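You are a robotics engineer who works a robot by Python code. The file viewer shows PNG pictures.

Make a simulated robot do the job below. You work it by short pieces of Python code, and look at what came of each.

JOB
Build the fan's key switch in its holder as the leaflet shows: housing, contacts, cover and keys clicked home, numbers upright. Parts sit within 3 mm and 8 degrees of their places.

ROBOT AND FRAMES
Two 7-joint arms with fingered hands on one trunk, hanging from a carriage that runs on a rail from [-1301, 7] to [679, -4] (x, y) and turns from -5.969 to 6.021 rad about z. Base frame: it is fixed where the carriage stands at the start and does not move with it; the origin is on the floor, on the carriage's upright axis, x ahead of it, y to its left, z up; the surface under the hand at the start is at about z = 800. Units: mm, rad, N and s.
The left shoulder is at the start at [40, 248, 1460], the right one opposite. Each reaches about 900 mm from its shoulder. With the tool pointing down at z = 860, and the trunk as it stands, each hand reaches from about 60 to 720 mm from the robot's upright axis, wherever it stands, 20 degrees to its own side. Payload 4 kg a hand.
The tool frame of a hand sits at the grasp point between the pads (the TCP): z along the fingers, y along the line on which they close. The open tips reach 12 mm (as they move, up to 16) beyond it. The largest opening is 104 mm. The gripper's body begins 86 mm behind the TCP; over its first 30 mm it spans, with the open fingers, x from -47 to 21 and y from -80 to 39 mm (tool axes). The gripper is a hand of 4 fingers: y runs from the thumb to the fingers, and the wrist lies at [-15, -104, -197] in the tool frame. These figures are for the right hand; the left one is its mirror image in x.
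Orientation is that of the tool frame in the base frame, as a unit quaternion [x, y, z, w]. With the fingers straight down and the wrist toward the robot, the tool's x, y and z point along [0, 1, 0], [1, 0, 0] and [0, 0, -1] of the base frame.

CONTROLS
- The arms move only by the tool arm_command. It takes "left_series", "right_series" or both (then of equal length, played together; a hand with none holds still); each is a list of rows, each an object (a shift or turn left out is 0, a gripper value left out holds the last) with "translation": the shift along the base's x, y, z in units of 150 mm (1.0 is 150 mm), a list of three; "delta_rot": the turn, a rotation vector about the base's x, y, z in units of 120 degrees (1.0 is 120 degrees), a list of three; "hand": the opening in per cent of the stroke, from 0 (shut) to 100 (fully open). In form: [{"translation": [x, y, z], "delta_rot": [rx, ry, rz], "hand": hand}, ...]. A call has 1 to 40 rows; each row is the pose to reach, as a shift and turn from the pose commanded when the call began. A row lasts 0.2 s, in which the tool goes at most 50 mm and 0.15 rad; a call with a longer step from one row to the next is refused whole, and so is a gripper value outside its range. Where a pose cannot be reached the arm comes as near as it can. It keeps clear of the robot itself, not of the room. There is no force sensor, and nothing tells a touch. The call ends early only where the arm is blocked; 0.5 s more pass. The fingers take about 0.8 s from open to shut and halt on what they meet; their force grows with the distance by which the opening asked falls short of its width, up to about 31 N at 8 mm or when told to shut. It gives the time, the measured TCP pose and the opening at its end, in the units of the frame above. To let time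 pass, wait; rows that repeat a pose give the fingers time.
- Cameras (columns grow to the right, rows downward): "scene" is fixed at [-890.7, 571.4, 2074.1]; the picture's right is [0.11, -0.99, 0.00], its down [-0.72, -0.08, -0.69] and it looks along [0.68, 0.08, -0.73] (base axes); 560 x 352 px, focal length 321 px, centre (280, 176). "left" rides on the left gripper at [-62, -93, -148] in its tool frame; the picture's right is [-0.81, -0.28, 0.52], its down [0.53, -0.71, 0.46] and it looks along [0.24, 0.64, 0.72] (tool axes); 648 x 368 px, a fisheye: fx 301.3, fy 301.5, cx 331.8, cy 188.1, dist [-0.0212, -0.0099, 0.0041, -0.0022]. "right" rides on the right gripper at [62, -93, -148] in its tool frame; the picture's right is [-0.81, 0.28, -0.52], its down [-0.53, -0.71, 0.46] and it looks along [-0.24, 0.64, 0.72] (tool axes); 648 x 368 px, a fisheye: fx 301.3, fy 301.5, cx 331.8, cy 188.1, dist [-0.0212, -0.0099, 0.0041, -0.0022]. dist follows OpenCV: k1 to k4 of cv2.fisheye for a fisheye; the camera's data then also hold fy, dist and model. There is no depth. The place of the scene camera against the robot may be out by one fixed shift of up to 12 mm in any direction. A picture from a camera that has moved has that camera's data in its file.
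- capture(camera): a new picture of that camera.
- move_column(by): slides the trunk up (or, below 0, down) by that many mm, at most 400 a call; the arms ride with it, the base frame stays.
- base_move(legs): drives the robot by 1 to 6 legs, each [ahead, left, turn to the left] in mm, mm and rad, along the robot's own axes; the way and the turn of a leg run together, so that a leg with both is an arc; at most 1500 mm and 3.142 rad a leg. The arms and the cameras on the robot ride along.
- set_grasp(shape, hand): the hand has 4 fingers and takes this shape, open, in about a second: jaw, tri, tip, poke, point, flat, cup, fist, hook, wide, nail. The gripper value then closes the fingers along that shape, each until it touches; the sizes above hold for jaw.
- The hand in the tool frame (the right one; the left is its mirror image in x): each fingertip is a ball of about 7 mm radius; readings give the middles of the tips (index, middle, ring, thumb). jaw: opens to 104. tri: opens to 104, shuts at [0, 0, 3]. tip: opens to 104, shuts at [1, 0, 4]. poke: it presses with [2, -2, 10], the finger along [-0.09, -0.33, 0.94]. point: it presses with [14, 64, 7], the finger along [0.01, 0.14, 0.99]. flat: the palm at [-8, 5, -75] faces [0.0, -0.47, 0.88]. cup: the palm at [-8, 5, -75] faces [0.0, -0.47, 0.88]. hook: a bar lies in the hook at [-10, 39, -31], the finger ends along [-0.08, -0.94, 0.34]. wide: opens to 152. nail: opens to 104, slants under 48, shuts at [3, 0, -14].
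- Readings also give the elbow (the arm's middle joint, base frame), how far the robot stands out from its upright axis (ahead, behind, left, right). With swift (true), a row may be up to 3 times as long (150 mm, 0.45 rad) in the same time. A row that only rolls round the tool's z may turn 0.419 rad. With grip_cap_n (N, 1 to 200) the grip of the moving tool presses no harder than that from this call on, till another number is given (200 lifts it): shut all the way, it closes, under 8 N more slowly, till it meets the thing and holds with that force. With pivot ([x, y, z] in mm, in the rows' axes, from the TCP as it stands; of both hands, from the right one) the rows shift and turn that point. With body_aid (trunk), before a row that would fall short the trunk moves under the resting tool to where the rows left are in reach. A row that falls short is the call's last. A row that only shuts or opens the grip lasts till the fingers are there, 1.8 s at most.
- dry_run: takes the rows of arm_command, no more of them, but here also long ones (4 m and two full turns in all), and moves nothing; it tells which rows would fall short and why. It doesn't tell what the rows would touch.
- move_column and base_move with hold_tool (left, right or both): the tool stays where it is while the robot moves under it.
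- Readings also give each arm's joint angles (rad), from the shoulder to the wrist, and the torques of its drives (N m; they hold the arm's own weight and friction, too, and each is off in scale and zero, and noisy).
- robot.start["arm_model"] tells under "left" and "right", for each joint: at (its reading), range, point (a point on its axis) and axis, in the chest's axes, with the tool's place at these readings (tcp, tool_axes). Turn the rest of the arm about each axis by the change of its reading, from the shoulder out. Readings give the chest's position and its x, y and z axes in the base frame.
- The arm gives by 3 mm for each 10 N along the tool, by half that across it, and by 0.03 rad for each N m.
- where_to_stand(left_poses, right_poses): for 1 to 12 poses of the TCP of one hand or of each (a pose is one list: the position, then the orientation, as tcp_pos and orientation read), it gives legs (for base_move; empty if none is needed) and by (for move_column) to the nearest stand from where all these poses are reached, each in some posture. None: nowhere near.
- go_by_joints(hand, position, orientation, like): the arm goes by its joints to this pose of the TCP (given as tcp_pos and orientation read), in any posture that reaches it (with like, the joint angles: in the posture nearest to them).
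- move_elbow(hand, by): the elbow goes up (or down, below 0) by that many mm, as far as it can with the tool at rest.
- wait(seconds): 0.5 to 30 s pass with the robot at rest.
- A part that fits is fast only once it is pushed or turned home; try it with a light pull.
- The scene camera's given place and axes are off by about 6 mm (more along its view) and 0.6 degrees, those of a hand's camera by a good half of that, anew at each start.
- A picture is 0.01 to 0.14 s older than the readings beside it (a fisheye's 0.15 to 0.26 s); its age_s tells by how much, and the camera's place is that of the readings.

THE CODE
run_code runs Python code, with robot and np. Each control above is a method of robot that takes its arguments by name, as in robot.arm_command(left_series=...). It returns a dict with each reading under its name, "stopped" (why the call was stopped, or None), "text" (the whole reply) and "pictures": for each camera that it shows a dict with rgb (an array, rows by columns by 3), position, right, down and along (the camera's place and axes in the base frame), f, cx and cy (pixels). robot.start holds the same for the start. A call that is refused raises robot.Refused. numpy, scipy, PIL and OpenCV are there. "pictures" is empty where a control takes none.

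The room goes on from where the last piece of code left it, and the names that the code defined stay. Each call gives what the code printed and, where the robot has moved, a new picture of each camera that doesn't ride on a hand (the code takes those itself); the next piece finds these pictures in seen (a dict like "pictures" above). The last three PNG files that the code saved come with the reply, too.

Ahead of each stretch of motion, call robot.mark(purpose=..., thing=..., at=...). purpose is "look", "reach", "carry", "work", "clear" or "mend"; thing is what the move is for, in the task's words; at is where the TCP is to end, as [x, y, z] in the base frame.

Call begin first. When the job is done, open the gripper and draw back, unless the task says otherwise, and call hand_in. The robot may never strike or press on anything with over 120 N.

Request:
begin()

```text
The code runs in /workdir/runs/start0.
clock: 0.0
left_tcp_pos: [580.5, 307.4, 1058.2]
left_orientation: [0.707, 0.707, 0.001, 0.0]
left_opening: 103.7
left_shape: jaw
left_fingertips: [[-5.8, 58.0, 2.7], [10.9, 59.5, 3.5], [27.4, 60.1, 0.3], [0.2, -59.3, 1.8]]
left_joint angles: [0.229, 0.429, -0.15, 1.721, 0.34, -1.236, 0.211]
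left_joint torques: [13.28, 5.17, 3.82, 7.29, -0.06, 0.58, 0.03]
left_elbow: [139.0, 381.6, 1178.8]
right_tcp_pos: [301.8, -102.3, 1085.7]
right_orientation: [0.707, 0.707, 0.0, 0.001]
right_opening: 103.7
right_shape: jaw
right_fingertips: [[6.0, 57.9, 3.0], [-11.3, 58.6, 3.7], [-28.0, 59.0, -0.2], [-0.1, -58.7, 1.5]]
right_joint angles: [-0.501, 0.148, -0.565, 2.51, -0.457, -1.424, 0.452]
right_joint torques: [0.08, -1.93, -0.02, 7.1, -0.22, 0.67, 0.07]
right_elbow: [-90.7, -281.5, 1162.4]
trunk travel left (down, up): [-582.0, 181.0]
robot x, y, heading: [-4.0, -3.7, 0.001]
stands out: [657.0, 170.0, 450.0, 357.0]
chest position: [-0.1, -0.3, 1459.5]
chest axes: [[1.0, 0.0, 0.0], [0.0, 1.0, 0.0], [0.0, 0.0, 1.0]]
at 0 s; pictures: scene
```

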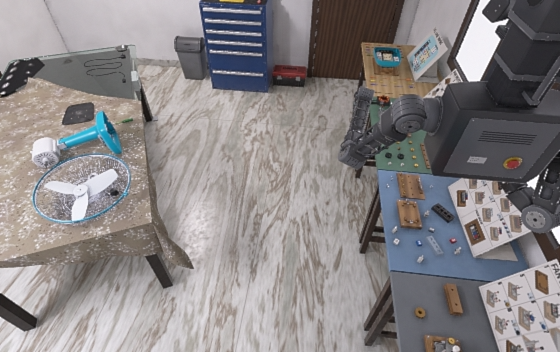

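```python
from PIL import Image
import cv2, json
print(robot.start.keys())
print(robot.start['text'])
print(robot.start['arm_model'])
def save(p,name,scale=2,crop=None):
    im=Image.fromarray(p['rgb'])
    if crop: im=im.crop(crop)
    im=im.resize((int(im.width*scale),int(im.height*scale)),Image.LANCZOS)
    im.save(name)
s=robot.start['pictures']['scene']
save(s,'s.png',4,(330,20,560,352))
L=robot.capture(camera='left'); R=robot.capture(camera='right')
print(L['text'])
l=L['pictures']['left']; r=R['pictures']['right']
print({k:v for k,v in l.items() if k!='rgb'})
print({k:v for k,v in r.items() if k!='rgb'})
print({k:v for k,v in s.items() if k!='rgb'})
save(l,'l.png');save(r,'r.png')
```

```text
dict_keys(['stopped', 'text', 'clock', 'left_tcp_pos', 'left_orientation', 'left_opening', 'left_shape', 'left_fingertips', 'left_joint angles', 'left_joint torques', 'left_elbow', 'right_tcp_pos', 'right_orientation', 'right_opening', 'right_shape', 'right_fingertips', 'right_joint angles', 'right_joint torques', 'right_elbow', 'trunk travel left (down, up)', 'robot x, y, heading', 'stands out', 'chest position', 'chest axes', 'pictures', 'arm_model'])
clock: 0.0
left_tcp_pos: [580.5, 307.4, 1058.2]
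left_orientation: [0.707, 0.707, 0.001, 0.0]
left_opening: 103.7
left_shape: jaw
left_fingertips: [[-5.8, 58.0, 2.7], [10.9, 59.5, 3.5], [27.4, 60.1, 0.3], [0.2, -59.3, 1.8]]
left_joint angles: [0.229, 0.429, -0.15, 1.721, 0.34, -1.236, 0.211]
left_joint torques: [13.28, 5.17, 3.82, 7.29, -0.06, 0.58, 0.03]
left_elbow: [139.0, 381.6, 1178.8]
right_tcp_pos: [301.8, -102.3, 1085.7]
right_orientation: [0.707, 0.707, 0.0, 0.001]
right_opening: 103.7
right_shape: jaw
right_fingertips: [[6.0, 57.9, 3.0], [-11.3, 58.6, 3.7], [-28.0, 59.0, -0.2], [-0.1, -58.7, 1.5]]
right_joint angles: [-0.501, 0.148, -0.565, 2.51, -0.457, -1.424, 0.452]
right_joint torques: [0.08, -1.93, -0.02, 7.1, -0.22, 0.67, 0.07]
right_elbow: [-90.7, -281.5, 1162.4]
trunk travel left (down, up): [-582.0, 181.0]
robot x, y, heading: [-4.0, -3.7, 0.001]
stands out: [657.0, 170.0, 450.0, 357.0]
chest position: [-0.1, -0.3, 1459.5]
chest axes: [[1.0, 0.0, 0.0], [0.0, 1.0, 0.0], [0.0, 0.0, 1.0]]
{'left': {'at': [0.22777, 0.4297, -0.1508, 1.72124, 0.34051, -1.23569, 0.21049], 'range': [[-1.15192, 2.96706], [-0.40143, 2.56563], [-2.56563, 2.56563], [0.03491, 2.51327], [-2.86234, 2.86234], [-2.00713, 2.00713], [-3.00197, 3.00197]], 'point': [[40.0, 176.5, 0.0], [40.0, 248.3, 0.0], [60.0, 288.8, -86.2], [136.7, 379.2, -282.4], [252.7, 369.1, -275.6], [476.3, 321.9, -205.5], [509.4, 321.9, -249.4]], 'axis': [[0.0, -1.0, 0.0], [0.9742, 0.0, 0.2259], [-0.2053, -0.4165, 0.8856], [-0.0533, -0.8988, -0.4351], [-0.9354, 0.1974, -0.2932], [-0.167, -0.9779, -0.1258], [-0.6019, 0.0001, 0.7986]], 'slides': [False, False, False, False, False, False, False], 'tcp': [580.7, 306.9, -402.7], 'tool_axes': [[0.0001, 1.0, 0.0], [1.0, -0.0001, 0.0001], [0.0001, 0.0, -1.0]]}, 'right': {'at': [-0.50108, 0.14835, -0.56496, 2.50996, -0.45728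, -1.42489, 0.45169], 'range': [[-1.15192, 2.96706], [-0.40143, 2.56563], [-2.56563, 2.56563], [0.03491, 2.51327], [-2.86234, 2.86234], [-2.00713, 2.00713], [-3.00197, 3.00197]], 'point': [[40.0, -176.5, 0.0], [40.0, -248.3, 0.0], [-6.2, -262.7, -84.4], [-92.5, -280.0, -296.1], [6.1, -220.9, -276.4], [196.9, -117.7, -176.1], [230.0, -117.7, -220.1]], 'axis': [[0.0, -1.0, 0.0], [-0.8771, 0.0, 0.4804], [-0.4751, -0.1479, -0.8674], [0.5296, -0.8353, -0.1476], [0.7984, 0.432, 0.4195], [0.3486, -0.8996, 0.2629], [0.6019, -0.0001, -0.7986]], 'slides': [False, False, False, False, False, False, False], 'tcp': [301.4, -102.7, -373.4], 'tool_axes': [[-0.0001, 1.0, -0.0002], [1.0, 0.0001, 0.0001], [0.0001, -0.0002, -1.0]]}}
taken
{'position': array([ 488.7,  243.4, 1205.1]), 'right': array([-0.2756, -0.8105, -0.5169]), 'down': array([-0.7126,  0.5331, -0.456 ]), 'along': array([ 0.6452,  0.2427, -0.7244]), 'f': 301.3, 'cx': 331.8, 'cy': 188.1, 'fy': 301.5, 'dist': array([-0.0212, -0.0099,  0.0041, -0.0022]), 'model': 'fisheye', 'age_s': 0.227}
{'position': array([ 208.9,  -40.3, 1233.3]), 'right': array([ 0.2747, -0.8102,  0.5177]), 'down': array([-0.7126, -0.533 , -0.4561]), 'along': array([ 0.6455, -0.2436, -0.7239]), 'f': 301.3, 'cx': 331.8, 'cy': 188.1, 'fy': 301.5, 'dist': array([-0.0212, -0.0099,  0.0041, -0.0022]), 'model': 'fisheye', 'age_s': 0.231}
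{'position': array([-890.7,  571.4, 2074.1]), 'right': array([ 0.1143, -0.9934,  0.    ]), 'down': array([-0.7232, -0.0832, -0.6856]), 'along': array([ 0.6811,  0.0784, -0.728 ]), 'f': 321.2, 'cx': 280.0, 'cy': 176.0, 'age_s': 0.093}
at 0 s; pictures: s.png, l.png, r.png
```

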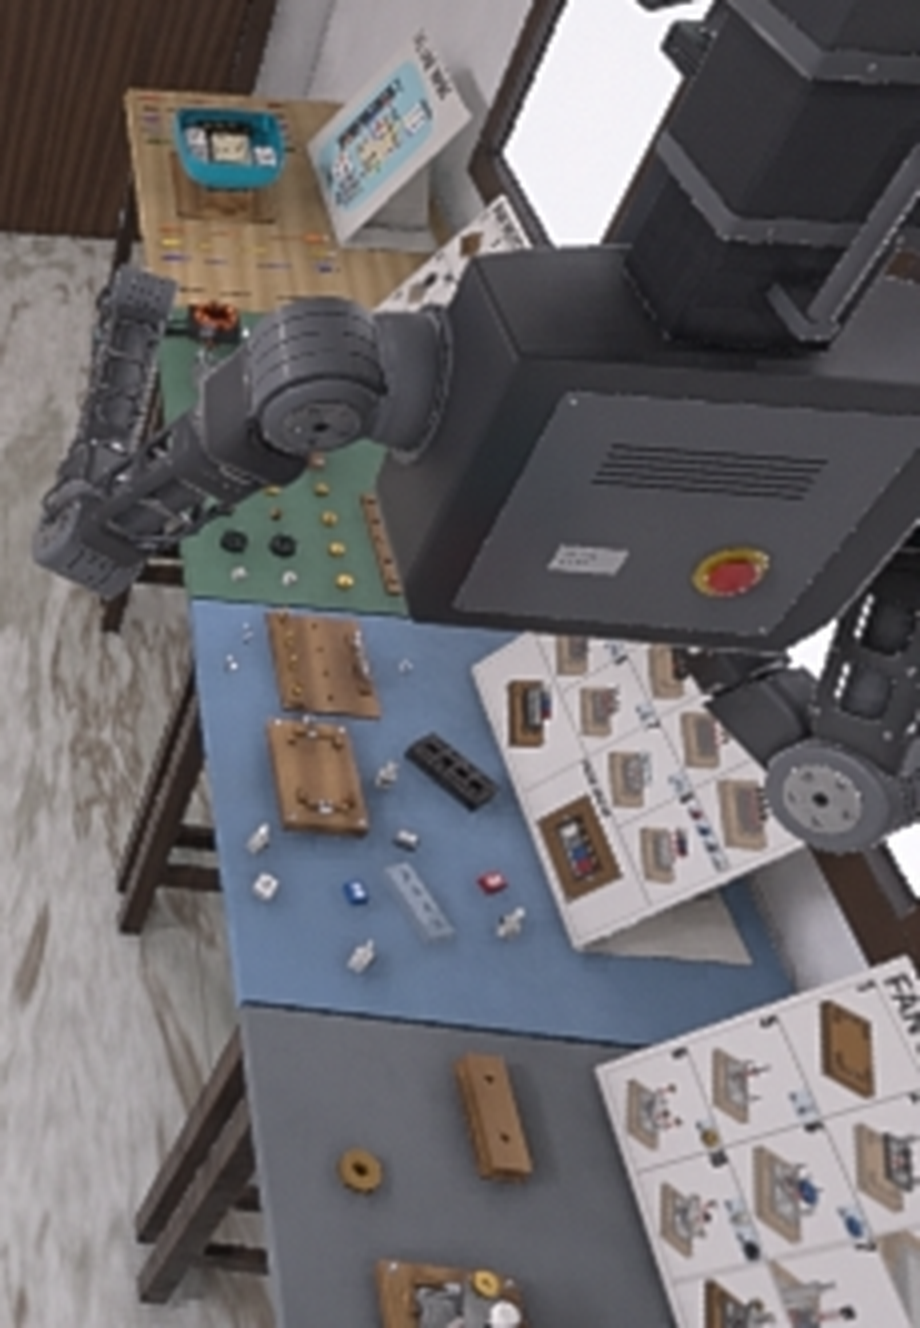

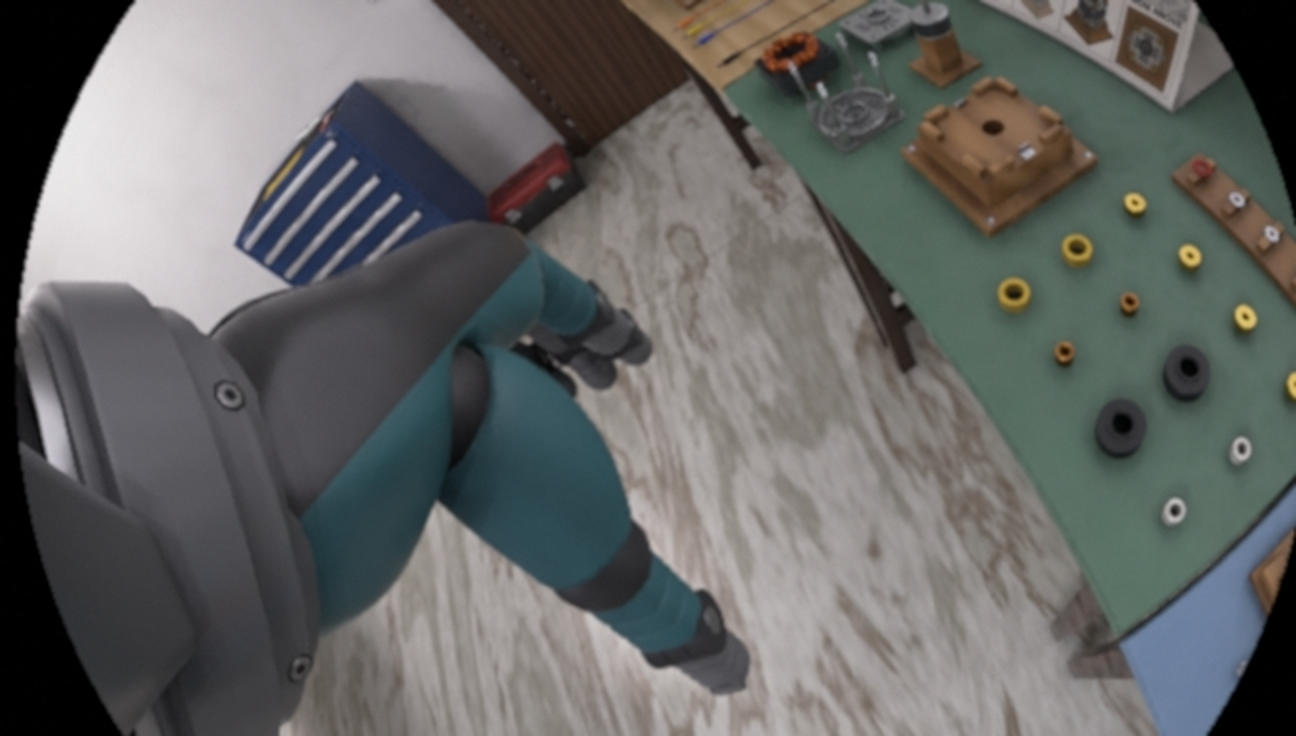

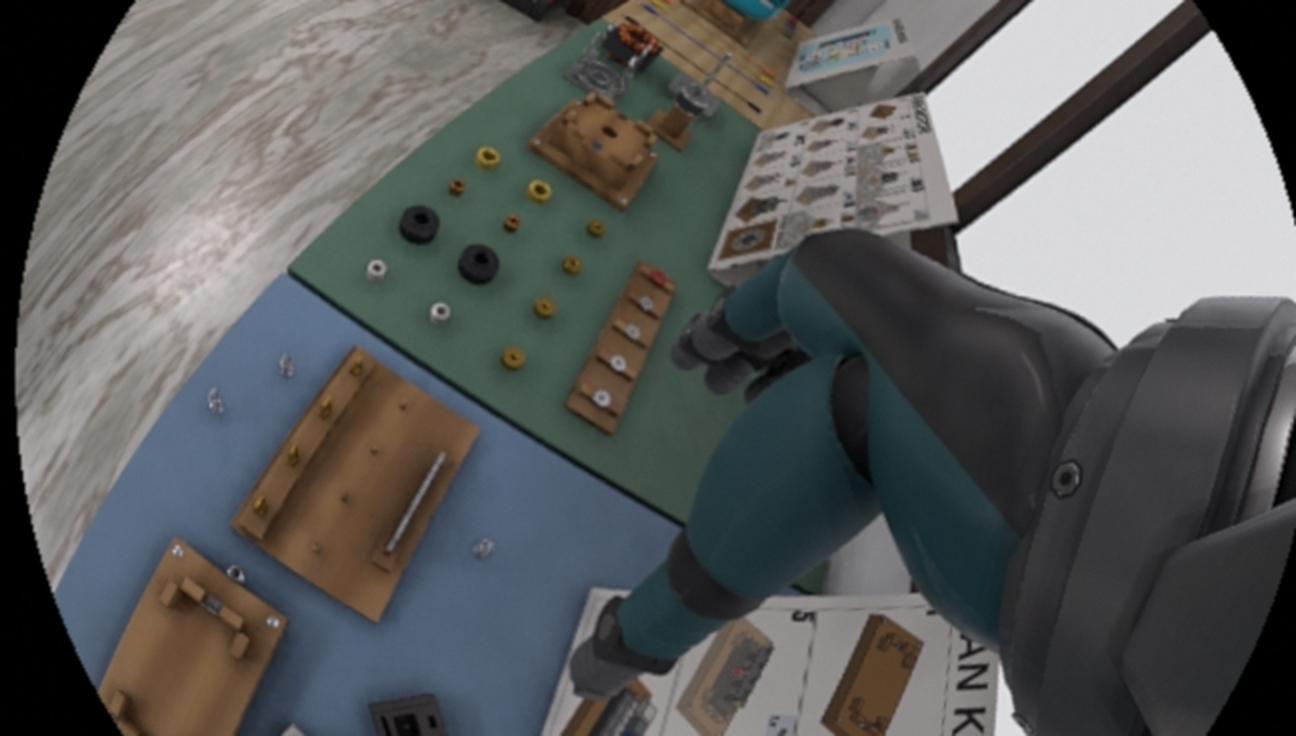

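```python
from scipy.spatial.transform import Rotation as Rot
def proj(p,X):
    X=np.asarray(X,float); d=X-p['position']
    x=d@p['right']; y=d@p['down']; z=d@p['along']
    if p.get('model')=='fisheye':
        rr=np.hypot(x,y); th=np.arctan2(rr,z); k=p['dist']
        td=th*(1+k[0]*th**2+k[1]*th**4+k[2]*th**6+k[3]*th**8)
        sc=td/np.maximum(rr,1e-9)
        u=p['cx']+p['f']*x*sc; v=p['cy']+p['fy']*y*sc
        bad=th>1.35
        u=np.where(bad,-1e4,u)
        return np.stack([u,v],-1)
    u=p['cx']+p['f']*x/z; v=p['cy']+p['f']*y/z
    return np.stack([np.where(z>0,u,-1e4),v],-1)
def ray(p,u,v):
    if p.get('model')=='fisheye':
        a=(u-p['cx'])/p['f']; b=(v-p['cy'])/p['fy']; td=np.hypot(a,b); k=p['dist']; th=td
        for i in range(20):
            th=td/(1+k[0]*th**2+k[1]*th**4+k[2]*th**6+k[3]*th**8)
        s=np.sin(th)/max(td,1e-9)
        d=a*s*p['right']+b*s*p['down']+np.cos(th)*p['along']
    else:
        d=(u-p['cx'])/p['f']*p['right']+(v-p['cy'])/p['f']*p['down']+p['along']
    return d/np.linalg.norm(d)
def hit(p,u,v,z=800):
    d=ray(p,u,v); return p['position']+d*(z-p['position'][2])/d[2]
from PIL import ImageDraw
def top(p,x0,x1,y0,y1,z=800,res=2,name=None,grid=50):
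    # seen from a stand facing -y: up = -y, right = -x
    xs=np.arange(x1,x0,-1/res); ys=np.arange(y0,y1,1/res)
    XX,YY=np.meshgrid(xs,ys)
    uv=proj(p,np.stack([XX,YY,np.full_like(XX,z)],-1)).astype(np.float32)
    im=cv2.remap(p['rgb'],uv[...,0],uv[...,1],cv2.INTER_CUBIC)
    I=Image.fromarray(im); D=ImageDraw.Draw(I)
    if grid:
        for x in np.arange(np.ceil(x0/grid)*grid,x1,grid):
            for y in np.arange(np.ceil(y0/grid)*grid,y1,grid):
                a,b=(x1-x)*res,(y-y0)*res
                D.line([a-3,b,a+3,b],fill=(255,255,0)); D.line([a,b-3,a,b+3],fill=(255,255,0))
            D.text(((x1-x)*res-8,0),str(int(x)),fill=(255,0,0))
        for y in np.arange(np.ceil(y0/grid)*grid,y1,grid):
            D.text((0,(y-y0)*res-5),str(int(y)),fill=(255,0,0))
    if name: I.save(name)
    return I
top(s,-400,450,-500,250,name='t1.png',res=1.5)
top(r,-400,450,-500,250,name='t2.png',res=1.5)
save(s,'s.png',8,(380,165,530,285))
```

```text
at 0 s; pictures: t1.png, t2.png, s.png
```

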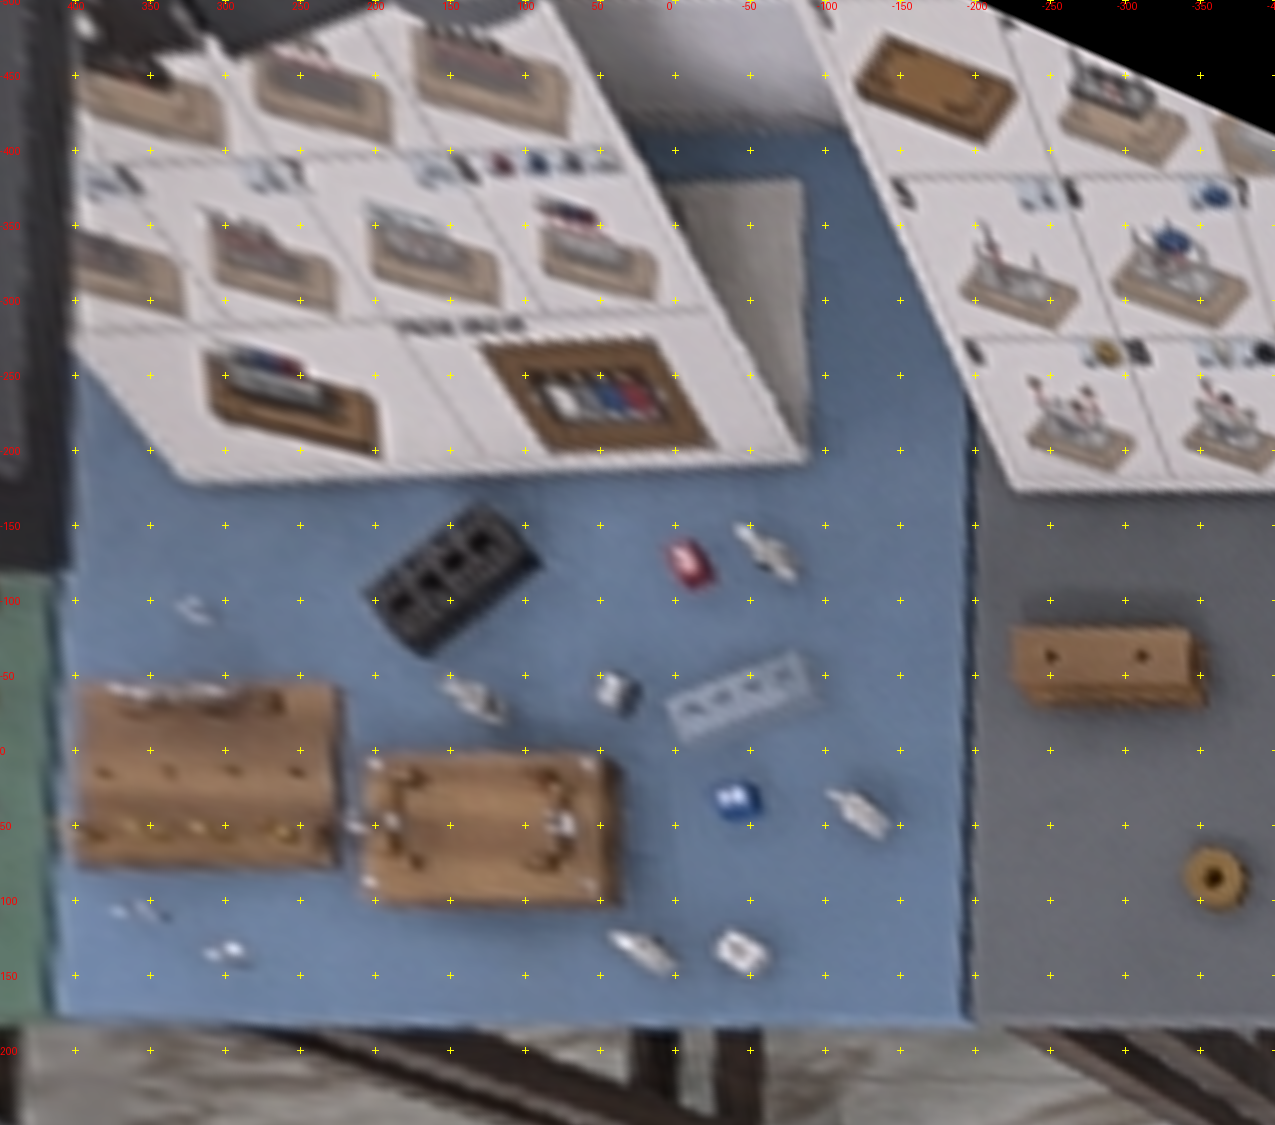

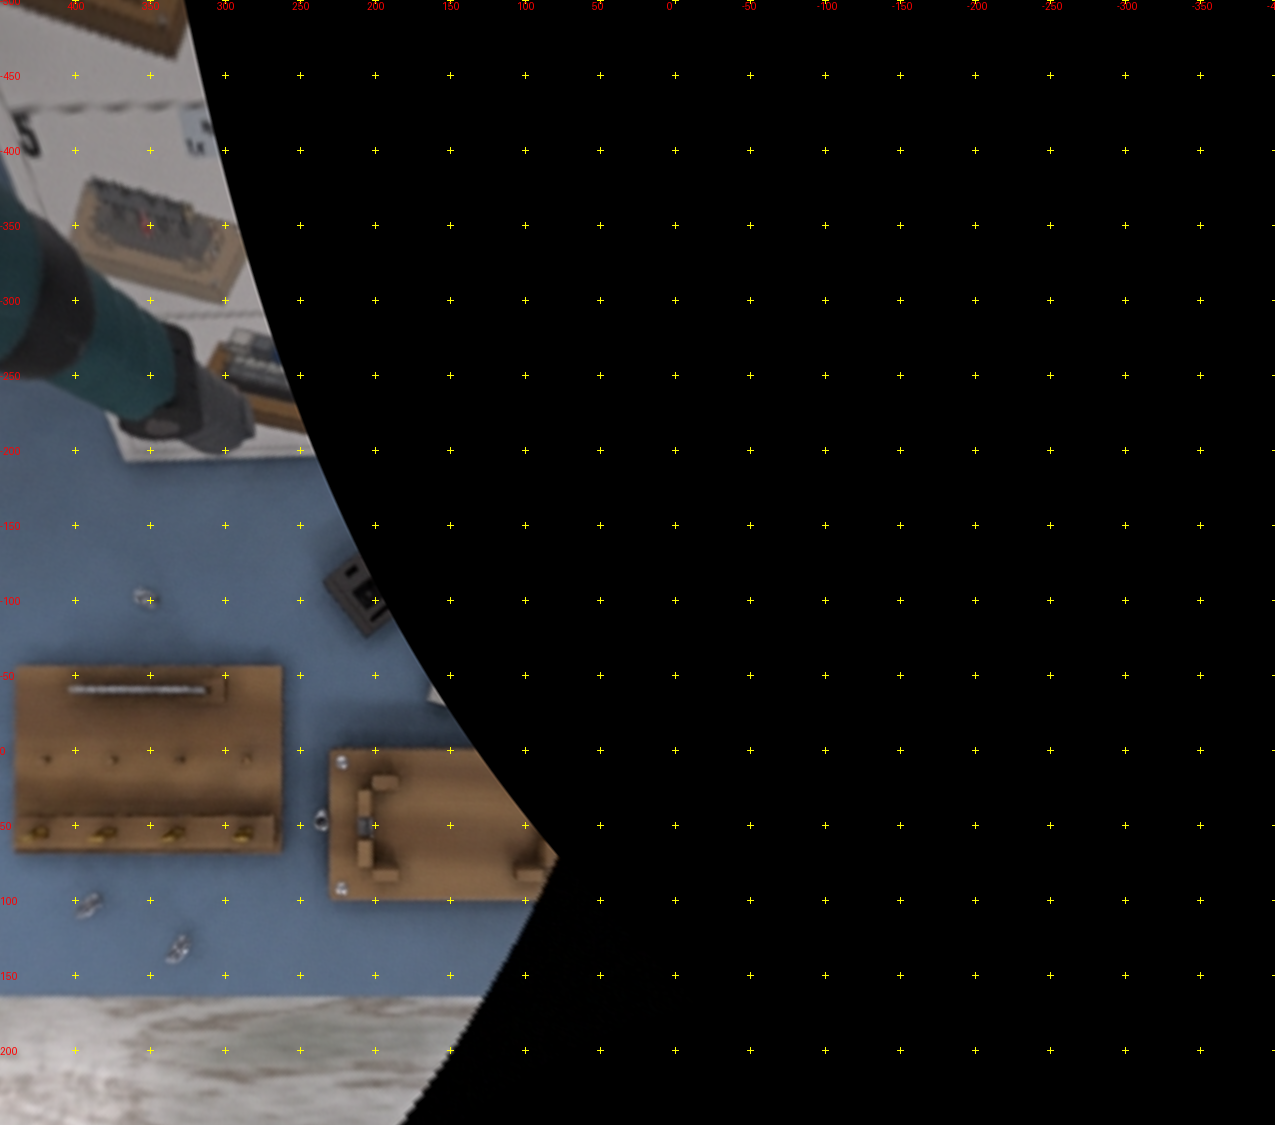

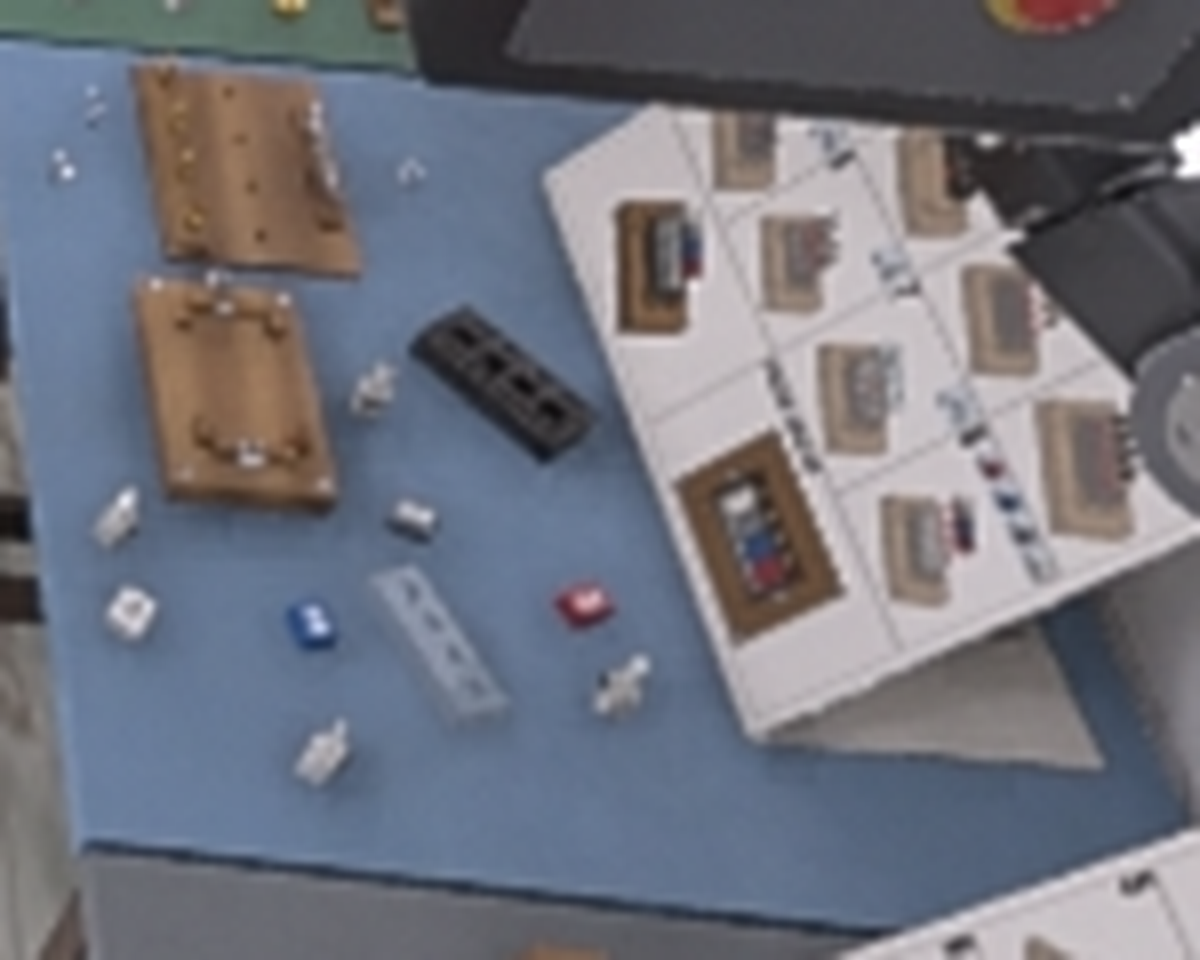

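```python
def hitplane(p,u,v,P,n):
    d=ray(p,u,v); n=np.array(n,float); return p['position']+d*((np.array(P)-p['position'])@n)/(d@n)
np.set_printoptions(precision=1,suppress=True)
a=hit(s,380+755/8,165+742/8); print(a)
print(hitplane(s,380+1190/8,165+535/8,a,[1,0,0]))
b=hit(s,330+597/4,20+1070/4); print(b)
print(hitplane(s,330+907/4,20+957/4,b,[1,0,0]))
# right cam
c=hit(r,592/2,589/2); print(c)
print(hitplane(r,920/2,594/2,c,[1,0,0]),hitplane(r,1000/2,600/2,c,[1,0,0]))
c=hit(r,710/2,270/2); print(c)
print(hitplane(r,957/2,222/2,c,[1,0,0]))
def tri(obs):
    A=np.zeros((3,3)); b=np.zeros(3)
    for p,u,v in obs:
        d=ray(p,u,v); M=np.eye(3)-np.outer(d,d); A+=M; b+=M@p['position']
    X=np.linalg.solve(A,b)
    return X,[np.round(proj(p,X)-[u,v],1) for p,u,v in obs]
print(tri([(l,1175/2,511/2),(r,376/2,269/2)]))
print(tri([(l,1241/2,449/2),(r,440/2,312/2)]))
print(tri([(l,1120/2,640/2),(r,290/2,270/2)]))
print(tri([(l,1174/2,109/2),(r,710/2,270/2)]))
```

```text
[ -91.4 -196.5  800. ]
[ -91.4 -304.4 1022.2]
[-230.  -176.1  800. ]
[-230.  -320.3 1063.5]
[ 365.6 -194.2  800. ]
[ 365.6 -314.  1020.5] [ 365.6 -354.  1055.8]
[ 780.4 -192.6  800. ]
[ 780.4 -345.2 1056.8]
(array([509.7,  93.7, 809. ]), [array([-0.2,  1.1]), array([ 0.8, -0.2])])
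(array([509.5,  23.9, 809.2]), [array([-0.1,  1. ]), array([ 0.7, -0.2])])
(array([465.3, 162.8, 793.5]), [array([ 0.6, -2. ]), array([-1.4,  0.2])])
(array([ 766. , -189. ,  811.9]), [array([0.1, 0.4]), array([ 0.3, -0.2])])
at 0 s; pictures: none, as the robot has not moved
```

```python
from scipy.optimize import least_squares
np.set_printoptions(precision=2,suppress=True,linewidth=150)
AM=robot.start['arm_model']
def fk(side,q,chest=(0,0,1459.5),head=0.):
    m=AM[side]; R=np.eye(3); t=np.zeros(3); pts=[]
    for i in range(7):
        P=np.array(m['point'][i]); a=np.array(m['axis'][i]); a=a/np.linalg.norm(a)
        pts.append(R@P+t)
        Ri=Rot.from_rotvec(a*(q[i]-m['at'][i])).as_matrix()
        t=R@(P-Ri@P)+t; R=R@Ri
    Rc=Rot.from_euler('z',head).as_matrix(); c=np.array(chest)
    return Rc@(R@np.array(m['tcp'])+t)+c, Rc@R@np.array(m['tool_axes']).T, np.array(pts)@Rc.T+c
def ik(side,p,R,q0=None,chest=(0,0,1459.5),head=0.,w=0.5):
    m=AM[side]; rg=np.array(m['range']); 
    q0=np.array(m['at'] if q0 is None else q0); q0=np.clip(q0,rg[:,0]+.031,rg[:,1]-.031)
    def f(q):
        pp,RR,_=fk(side,q,chest,head)
        return np.r_[pp-p,200*Rot.from_matrix(RR@R.T).as_rotvec(),w*(q-q0)]
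    o=least_squares(f,q0,bounds=(rg[:,0]+.03,rg[:,1]-.03))
    return o.x,np.linalg.norm(o.fun[:6]),fk(side,o.x,chest,head)[2]
R0=np.array([[0,1,0],[1,0,0],[0,0,-1.]]).T
def Rz(d): return Rot.from_euler('z',d,degrees=True).as_matrix()
def Rx(d): return Rot.from_euler('x',d,degrees=True).as_matrix()
def Ry(d): return Rot.from_euler('y',d,degrees=True).as_matrix()
CAM={'left':dict(p=np.array([-62,-93,-148.]),r=np.array([-.81,-.28,.52]),d=np.array([.53,-.71,.46]),a=np.array([.24,.64,.72])),
     'right':dict(p=np.array([62,-93,-148.]),r=np.array([-.81,.28,-.52]),d=np.array([-.53,-.71,.46]),a=np.array([-.24,.64,.72]))}
for side,pic in (('left',l),('right',r)):
    Rt=Rot.from_quat(robot.start[side+'_orientation']).as_matrix(); pt=np.array(robot.start[side+'_tcp_pos'])
    CAM[side]=dict(p=Rt.T@(pic['position']-pt),r=Rt.T@pic['right'],d=Rt.T@pic['down'],a=Rt.T@pic['along'])
print(CAM)
def vcam(side,p,R):
    c=CAM[side]; o=dict(l if side=='left' else r)
    o.update(position=p+R@c['p'],right=R@c['r'],down=R@c['d'],along=R@c['a']); return o
leaf=np.array([[365,-194,800],[-75,-194,800],[-75,-345,1060],[365,-345,1060.]])
for yaw in (-40,-60,-75):
  for tilt in (0,15,30):
    R=Rz(yaw)@Ry(-tilt)@R0
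    cp=np.array([140,-30,1130.]); p=cp-R@CAM['left']['p']
    q,e,pts=ik('left',p,R,chest=(-330,0,1459.5))
    print(yaw,tilt,p,round(e,1),q,pts[3],proj(vcam('left',p,R),leaf).round().tolist())
```

```text
{'left': {'p': array([ -63.79,  -91.59, -147.12]), 'r': array([-0.81, -0.28,  0.52]), 'd': array([ 0.53, -0.71,  0.46]), 'a': array([0.24, 0.64, 0.73])}, 'right': {'p': array([  61.79,  -92.69, -147.82]), 'r': array([-0.81,  0.28, -0.52]), 'd': array([-0.53, -0.71,  0.46]), 'a': array([-0.24,  0.64,  0.73])}}
-40 0 [251.17 -40.01 982.88] 0.0 [ 0.47 -0.03 -0.59  1.24  0.33 -1.01 -0.16] [-120.82  221.66 1182.18] [[386.0, 162.0], [683.0, 234.0], [-10000.0, -22.0], [341.0, -54.0]]
-40 15 [ 277.95  -62.48 1011.6 ] 0.0 [ 0.44 -0.   -0.59  1.29  0.39 -0.75 -0.19] [-129.97  230.45 1176.11] [[428.0, 229.0], [-10000.0, 280.0], [-10000.0, -4.0], [387.0, 8.0]]
-40 30 [ 298.12  -79.4  1048.39] 0.0 [ 0.43  0.06 -0.65  1.31  0.48 -0.47 -0.2 ] [-131.52  247.85 1174.69] [[466.0, 298.0], [-10000.0, 315.0], [-10000.0, 12.0], [432.0, 73.0]]
-60 0 [241.04 -77.43 982.88] 0.0 [ 0.55 -0.1  -0.58  1.09  0.55 -1.04 -0.58] [-101.05  200.63 1198.23] [[338.0, 208.0], [648.0, 174.0], [-10000.0, -83.0], [250.0, 6.0]]
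-60 15 [ 258.52 -107.7  1011.6 ] 0.0 [ 0.5  -0.09 -0.54  1.14  0.73 -0.85 -0.72] [-112.03  203.6  1190.12] [[376.0, 274.0], [683.0, 226.0], [627.0, -45.0], [299.0, 65.0]]
-60 30 [ 271.69 -130.5  1048.39] 0.0 [ 0.45 -0.12 -0.45  1.16  0.96 -0.72 -0.99] [-126.94  194.74 1182.41] [[409.0, 341.0], [-10000.0, 273.0], [653.0, -6.0], [345.0, 128.0]]
-75 0 [ 225.32 -101.96  982.88] 0.0 [ 0.59 -0.16 -0.55  0.98  0.66 -1.12 -0.88] [ -91.    179.69 1210.65] [[310.0, 251.0], [609.0, 143.0], [524.0, -97.0], [190.0, 63.0]]
-75 15 [ 234.37 -135.73 1011.6 ] 0.0 [ 0.54 -0.18 -0.46  1.02  0.84 -1.01 -1.05] [-103.26  175.9  1202.36] [[344.0, 314.0], [647.0, 200.0], [556.0, -46.0], [239.0, 117.0]]
-75 30 [ 241.19 -161.16 1048.39] 0.0 [ 0.49 -0.24 -0.32  1.04  1.02 -0.98 -1.28] [-117.48  161.32 1197.  ] [[373.0, 379.0], [681.0, 254.0], [589.0, 6.0], [284.0, 175.0]]
at 0 s; pictures: none, as the robot has not moved
```

```python
robot.mark(purpose='reach',thing='key switch bench',at=[326,-9,1058])
st=robot.base_move(legs=[[0,0,-0.5],[-290,-157,0]])
print(st['text'])
def cap(side):
    o=robot.capture(camera=side); return o['pictures'][side]
l1=cap('left'); r1=cap('right')
save(l1,'l.png');save(r1,'r.png')
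```

```text
clock: 3.8
left_tcp_pos: [330.6, -9.6, 1056.6]
left_orientation: [0.861, 0.509, 0.0, 0.001]
left_opening: 103.7
left_shape: jaw
left_fingertips: [[-5.8, 58.0, 2.7], [10.9, 59.5, 3.5], [27.4, 60.1, 0.3], [0.2, -59.3, 1.8]]
left_joint angles: [0.229, 0.429, -0.15, 1.721, 0.34, -1.236, 0.211]
left_joint torques: [13.25, 5.07, 3.8, 7.31, -0.03, 0.57, -0.02]
left_elbow: [-23.3, 266.6, 1174.8]
right_tcp_pos: [-111.5, -234.5, 1085.6]
right_orientation: [0.861, 0.509, 0.001, 0.0]
right_opening: 103.7
right_shape: jaw
right_fingertips: [[6.0, 57.9, 3.0], [-11.3, 58.6, 3.7], [-28.0, 59.0, -0.2], [-0.1, -58.7, 1.5]]
right_joint angles: [-0.501, 0.148, -0.565, 2.51, -0.457, -1.424, 0.452]
right_joint torques: [0.42, -2.22, -0.01, 7.05, -0.22, 0.63, 0.08]
right_elbow: [-543.4, -199.3, 1163.9]
trunk travel left (down, up): [-582.0, 181.0]
robot x, y, heading: [-325.7, 1.5, -0.502]
stands out: [657.0, 170.0, 450.0, 357.0]
chest position: [-326.0, 0.1, 1459.6]
chest axes: [[0.8761, -0.4821, -0.0001], [0.4821, 0.8761, -0.0001], [0.0001, 0.0, 1.0]]
at 4 s; pictures: scene, l.png, r.png
```

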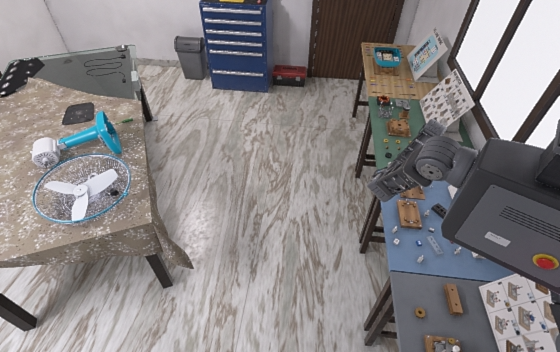

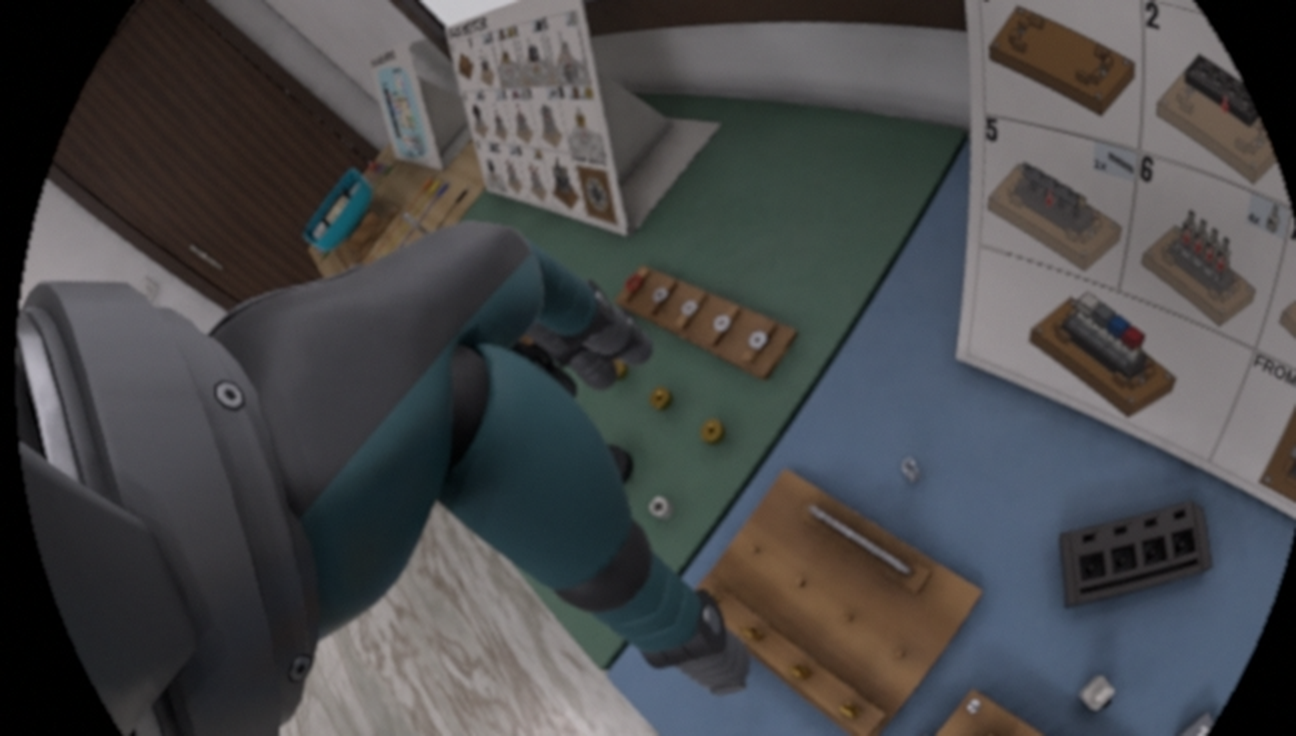

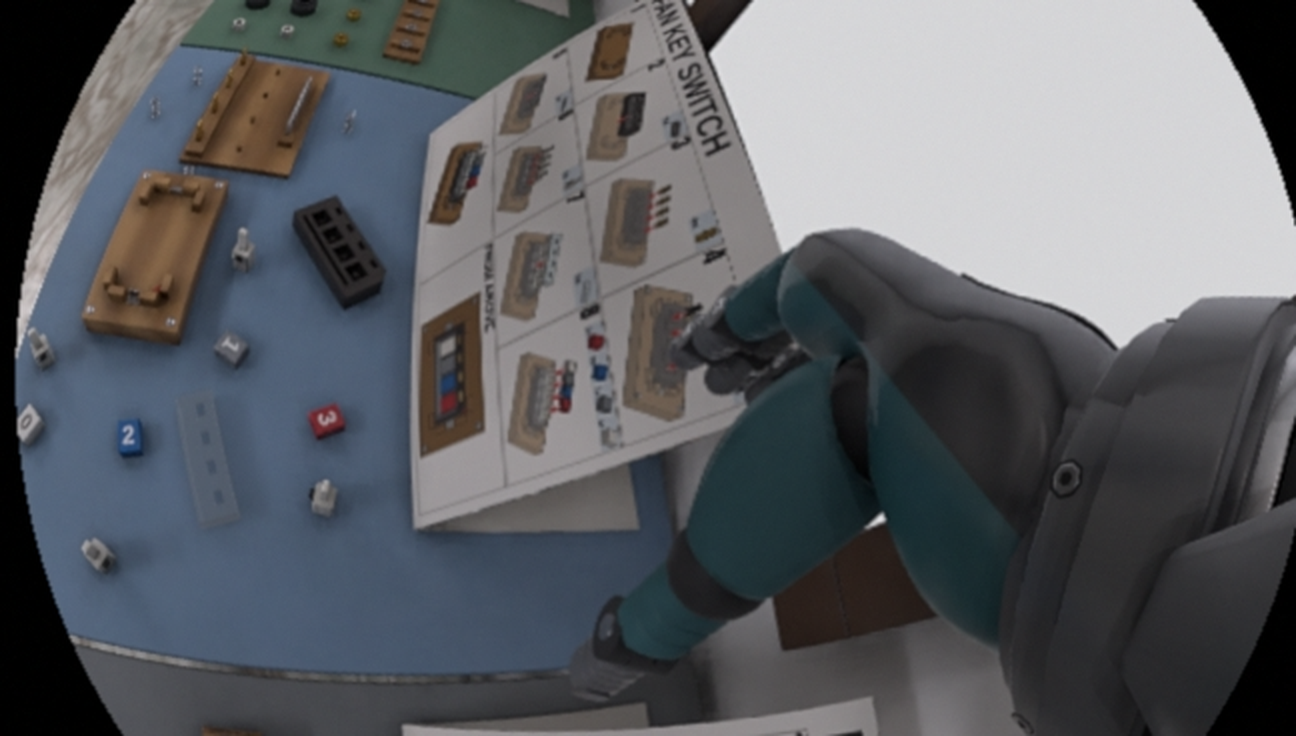

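```python
ST=st
CMD={}
def pose(side,s_=None):
    s_=s_ or ST
    return np.array(s_[side+'_tcp_pos'],float),Rot.from_quat(s_[side+'_orientation']).as_matrix()
def sync():
    for sd in ('left','right'): CMD[sd]=pose(sd)
sync()
def chest(): return dict(chest=ST['chest position'],head=ST['robot x, y, heading'][2])
def rows_for(side,wps,v=40,w=0.13):
    # wps: list of (p,R,hand) or (p,R,hand,nrows)
    p0,R0_=CMD[side]; p,R=p0,R0_; rows=[]; h=HAND.get(side,100)
    for wp in wps:
        p1=p if wp[0] is None else np.array(wp[0],float); R1=R if wp[1] is None else wp[1]; h1=wp[2] if len(wp)>2 else None
        rv=Rot.from_matrix(R1@R.T).as_rotvec()
        n=max(1,int(np.ceil(max(np.linalg.norm(p1-p)/v,np.linalg.norm(rv)/w))))
        if len(wp)>3: n=max(n,wp[3])
        for i in range(1,n+1):
            t=i/n; pp=p+(p1-p)*t; RR=Rot.from_rotvec(rv*t).as_matrix()@R
            row={'translation':((pp-p0)/150).tolist(),'delta_rot':(Rot.from_matrix(RR@R0_.T).as_rotvec()/np.radians(120)).tolist()}
            if h1 is not None: row['hand']=float(h1)
            rows.append(row)
        p,R=p1,R1
        if h1 is not None: h=h1
    return rows,p,R,h
HAND={'left':100,'right':100}
def brief(side):
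    p,R=pose(side); pc,Rc=CMD[side]
    print(side,'t',ST['clock'],'pos',p,'err',p-pc,'roterr',np.degrees(Rot.from_matrix(R@Rc.T).as_rotvec()),'open',ST[side+'_opening'],'stopped',ST['stopped'],'q',ST[side+'_joint angles'],'chestz',ST['chest position'][2])
def move(side,wps,v=40,w=0.13,dry=False,**kw):
    global ST
    rows,p,R,h=rows_for(side,wps,v,w)
    if dry:
        print(robot.dry_run(**{side+'_series':rows})['text']); return
    ST=robot.arm_command(**{side+'_series':rows},**kw)
    CMD[side]=(p,R); HAND[side]=h
    brief(side)
    if ST['stopped']: print(ST['text'])
    return ST
poly=np.array([(0,300),(50,280),(210,320),(250,295),(470,220),(525,230),(600,285),(655,345),(620,390),(640,520),(720,590),(750,680),(720,700),(640,660),(560,600),(440,505),(380,590),(320,640),(290,736),(0,736)])//2
free=np.ones((368,648),np.uint8); cv2.fillPoly(free,[poly.astype(np.int32)],0)
yy,xx=np.mgrid[:368,:648]; free[np.hypot(xx-331.8,yy-188)>315]=0; free[0]=free[-1]=0
from scipy import ndimage as ndi
sd_=ndi.distance_transform_edt(free)-ndi.distance_transform_edt(1-free)
print(tri([(l1,958/2,358/2),(r1,430/2,133/2)]), hit(r1,415/2,528/2,803))
print(tri([(l1,985/2,118/2),(r1,558/2,48/2)]))
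def lp(x,t): return np.array([x,-192-t*.5,803+t*.866])
def rect(p,name,res=2.5,x0=-80,x1=380,t0=0,t1=320):
    xs=np.arange(x1,x0,-1/res); ts=np.arange(t1,t0,-1/res); XX,TT=np.meshgrid(xs,ts)
    uv=proj(p,np.stack([XX,-192-TT*.5,803+TT*.866],-1)).astype(np.float32)
    Image.fromarray(cv2.remap(p['rgb'],uv[...,0],uv[...,1],cv2.INTER_CUBIC)).save(name)
rect(r1,'a.png');rect(l1,'b.png')
```

```text
(array([ 363.22, -193.8 ,  805.88]), [array([-0.1,  1. ]), array([ 0.7, -0.2])]) [ -55.16 -206.37  803.  ]
(array([ 355.34, -279.64,  960.01]), [array([0.6, 3.4]), array([ 1.9, -1.2])])
at 4 s; pictures: a.png, b.png
```

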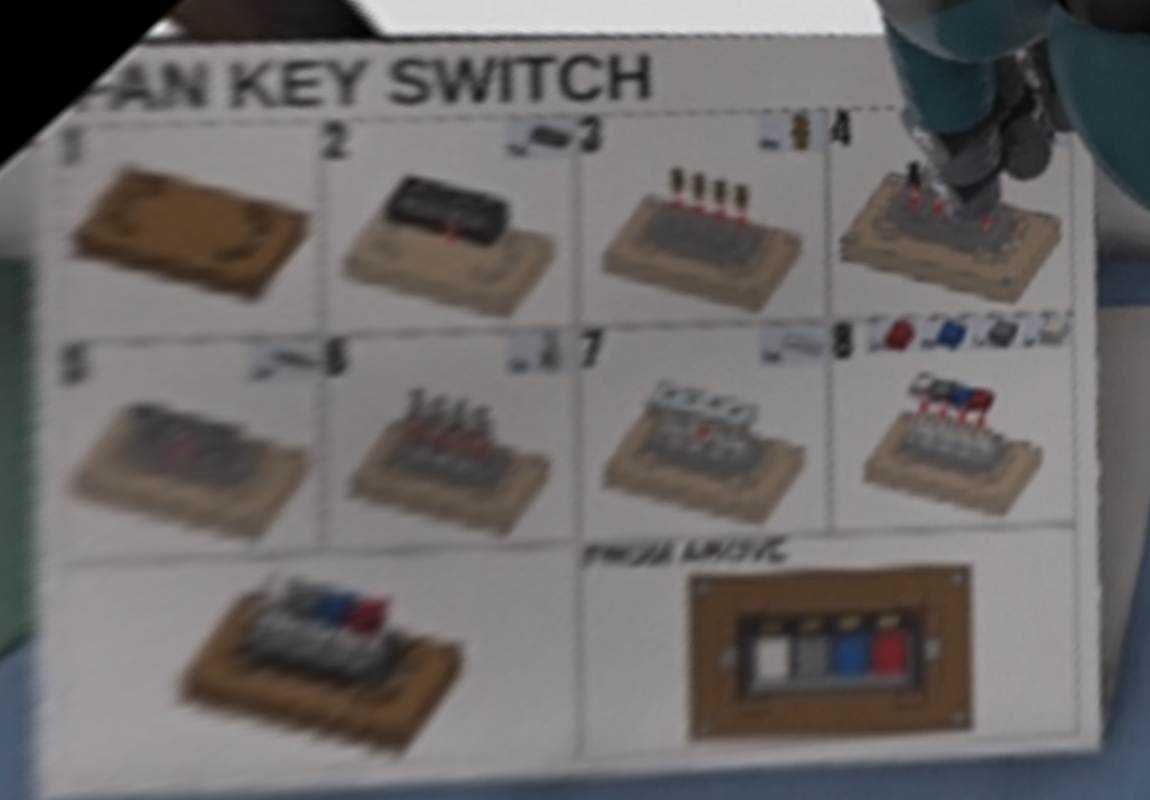

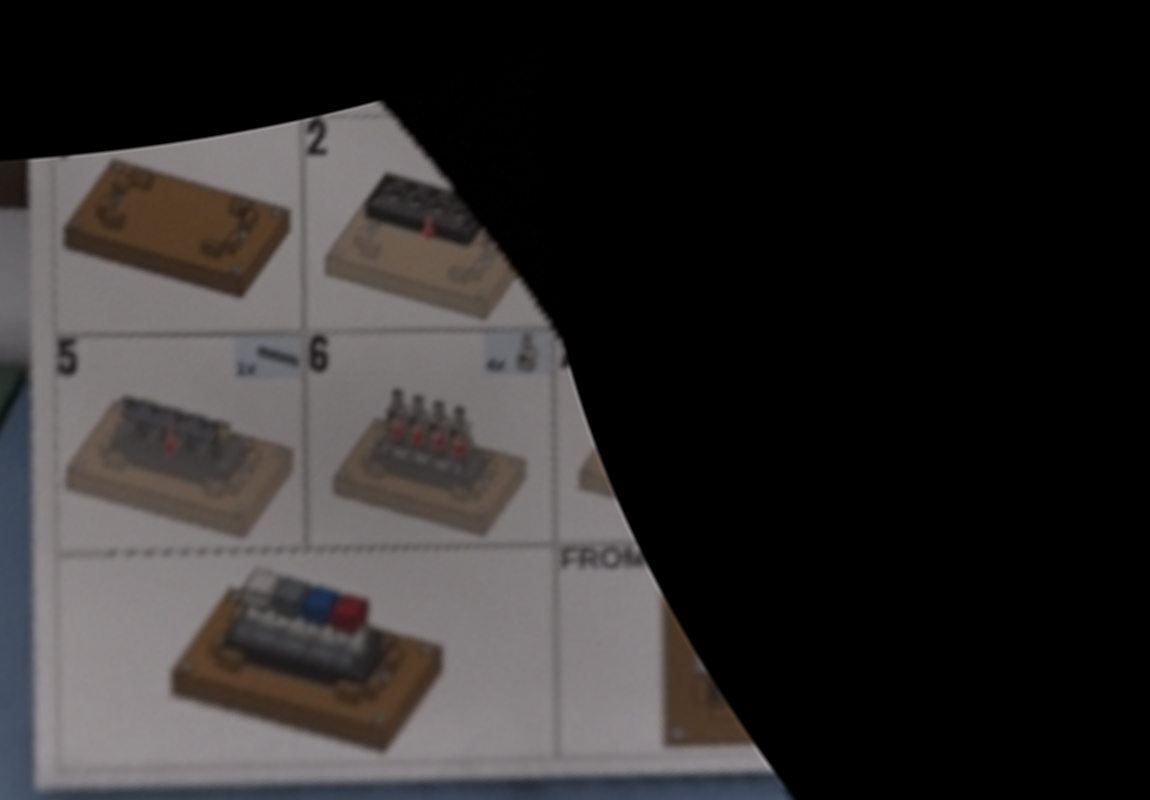

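```python
from scipy.optimize import minimize
def vis(uv):
    u=np.clip(uv[:,0],0,647); v=np.clip(uv[:,1],0,367)
    return ndi.map_coordinates(sd_,[v,u],order=1)-np.abs(uv[:,0]-u)-np.abs(uv[:,1]-v)
nL=np.array([0,.866,.5])
def findview(pts,x0):
    def mk(x): return x[:3]*100,Rz(x[3]*30)@Ry(-x[4]*30)@Rx(x[5]*30)@R0
    def c(x):
        p,R=mk(x); cam=vcam('left',p,R); uv=proj(cam,pts)
        d=cam['position']-pts; dist=np.linalg.norm(d,axis=1); cs=(d@nL)/dist
        hp=np.array([[0,75,10],[28,75,10],[0,-68,10],[47,60,-20]])@R.T+p
        cl=(hp-lp(0,0))@nL
        return np.mean(dist/np.sqrt(np.maximum(cs,.1)))+0.5*np.sum(np.minimum(vis(uv)-8,0)**2)+np.sum(np.minimum(cl-50,0)**2)+np.sum(np.minimum(hp[:,2]-900,0)**2)+8*(x[4]**2+x[5]**2)
    o=minimize(c,x0,method='Powell'); o=minimize(c,o.x,method='Nelder-Mead',options=dict(maxiter=3000)); p,R=mk(o.x); print(o.fun,p,o.x[3:]*30); 
    q,e,P=ik('left',p,R,ST['left_joint angles'],**chest()); print(q,e,P[3]); return p,R
ptsA=np.array([lp(x,t) for x in (150,50,-50) for t in (30,140,265)])
ptsB=np.array([lp(x,t) for x in (345,250,150) for t in (60,140,250)])
pA,RA=findview(ptsA,np.array([1.8,-1,10.,-2,.5,0]))
pB,RB=findview(ptsB,np.array([3.5,-1,10.,-2,.5,0]))
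```

```text
282.12689838006906 [ 119.   -181.98  949.5 ] [-45.09  27.19 -12.35]
[-0.19  0.21 -0.42  1.72  0.21 -0.32  0.11] 0.002100784931634584 [-173.06  263.33 1140.17]
265.92255499950625 [ 316.27 -185.08  950.14] [-44.86  29.19  -8.01]
[ 0.36  0.38 -0.63  1.2   0.57 -0.16  0.09] 0.005744174646414436 [  -5.71  227.18 1180.42]
at 4 s; pictures: none, as the robot has not moved
```

```python
robot.mark(purpose='look',thing='leaflet',at=[120,-175,955])
move('left',[(pB+10*nL,RB)])
l2=cap('left')
move('left',[(pA+10*nL,RA)])
l3=cap('left')
rect(l2,'a.png',res=4.5,x0=100,x1=370,t0=10,t1=290); rect(l3,'b.png',res=4.5,x0=-70,x1=200,t0=10,t1=290); save(l3,'l.png')
```

```text
left t 5.3 pos [ 314.4 -176.   955.1] err [-1.87  0.42 -0.04] roterr [ 0.38  0.02 -0.02] open 103.7 stopped None q [0.298, 0.347, -0.508, 1.239, 0.735, -0.222, -0.176] chestz 1459.7
left t 6.7 pos [ 120.2 -173.6  955. ] err [ 1.2  -0.28  0.5 ] roterr [ 0.13 -0.04  0.31] open 103.7 stopped None q [-0.232, 0.152, -0.339, 1.745, 0.351, -0.356, -0.108] chestz 1459.7
at 7 s; pictures: scene, a.png, b.png, l.png
```

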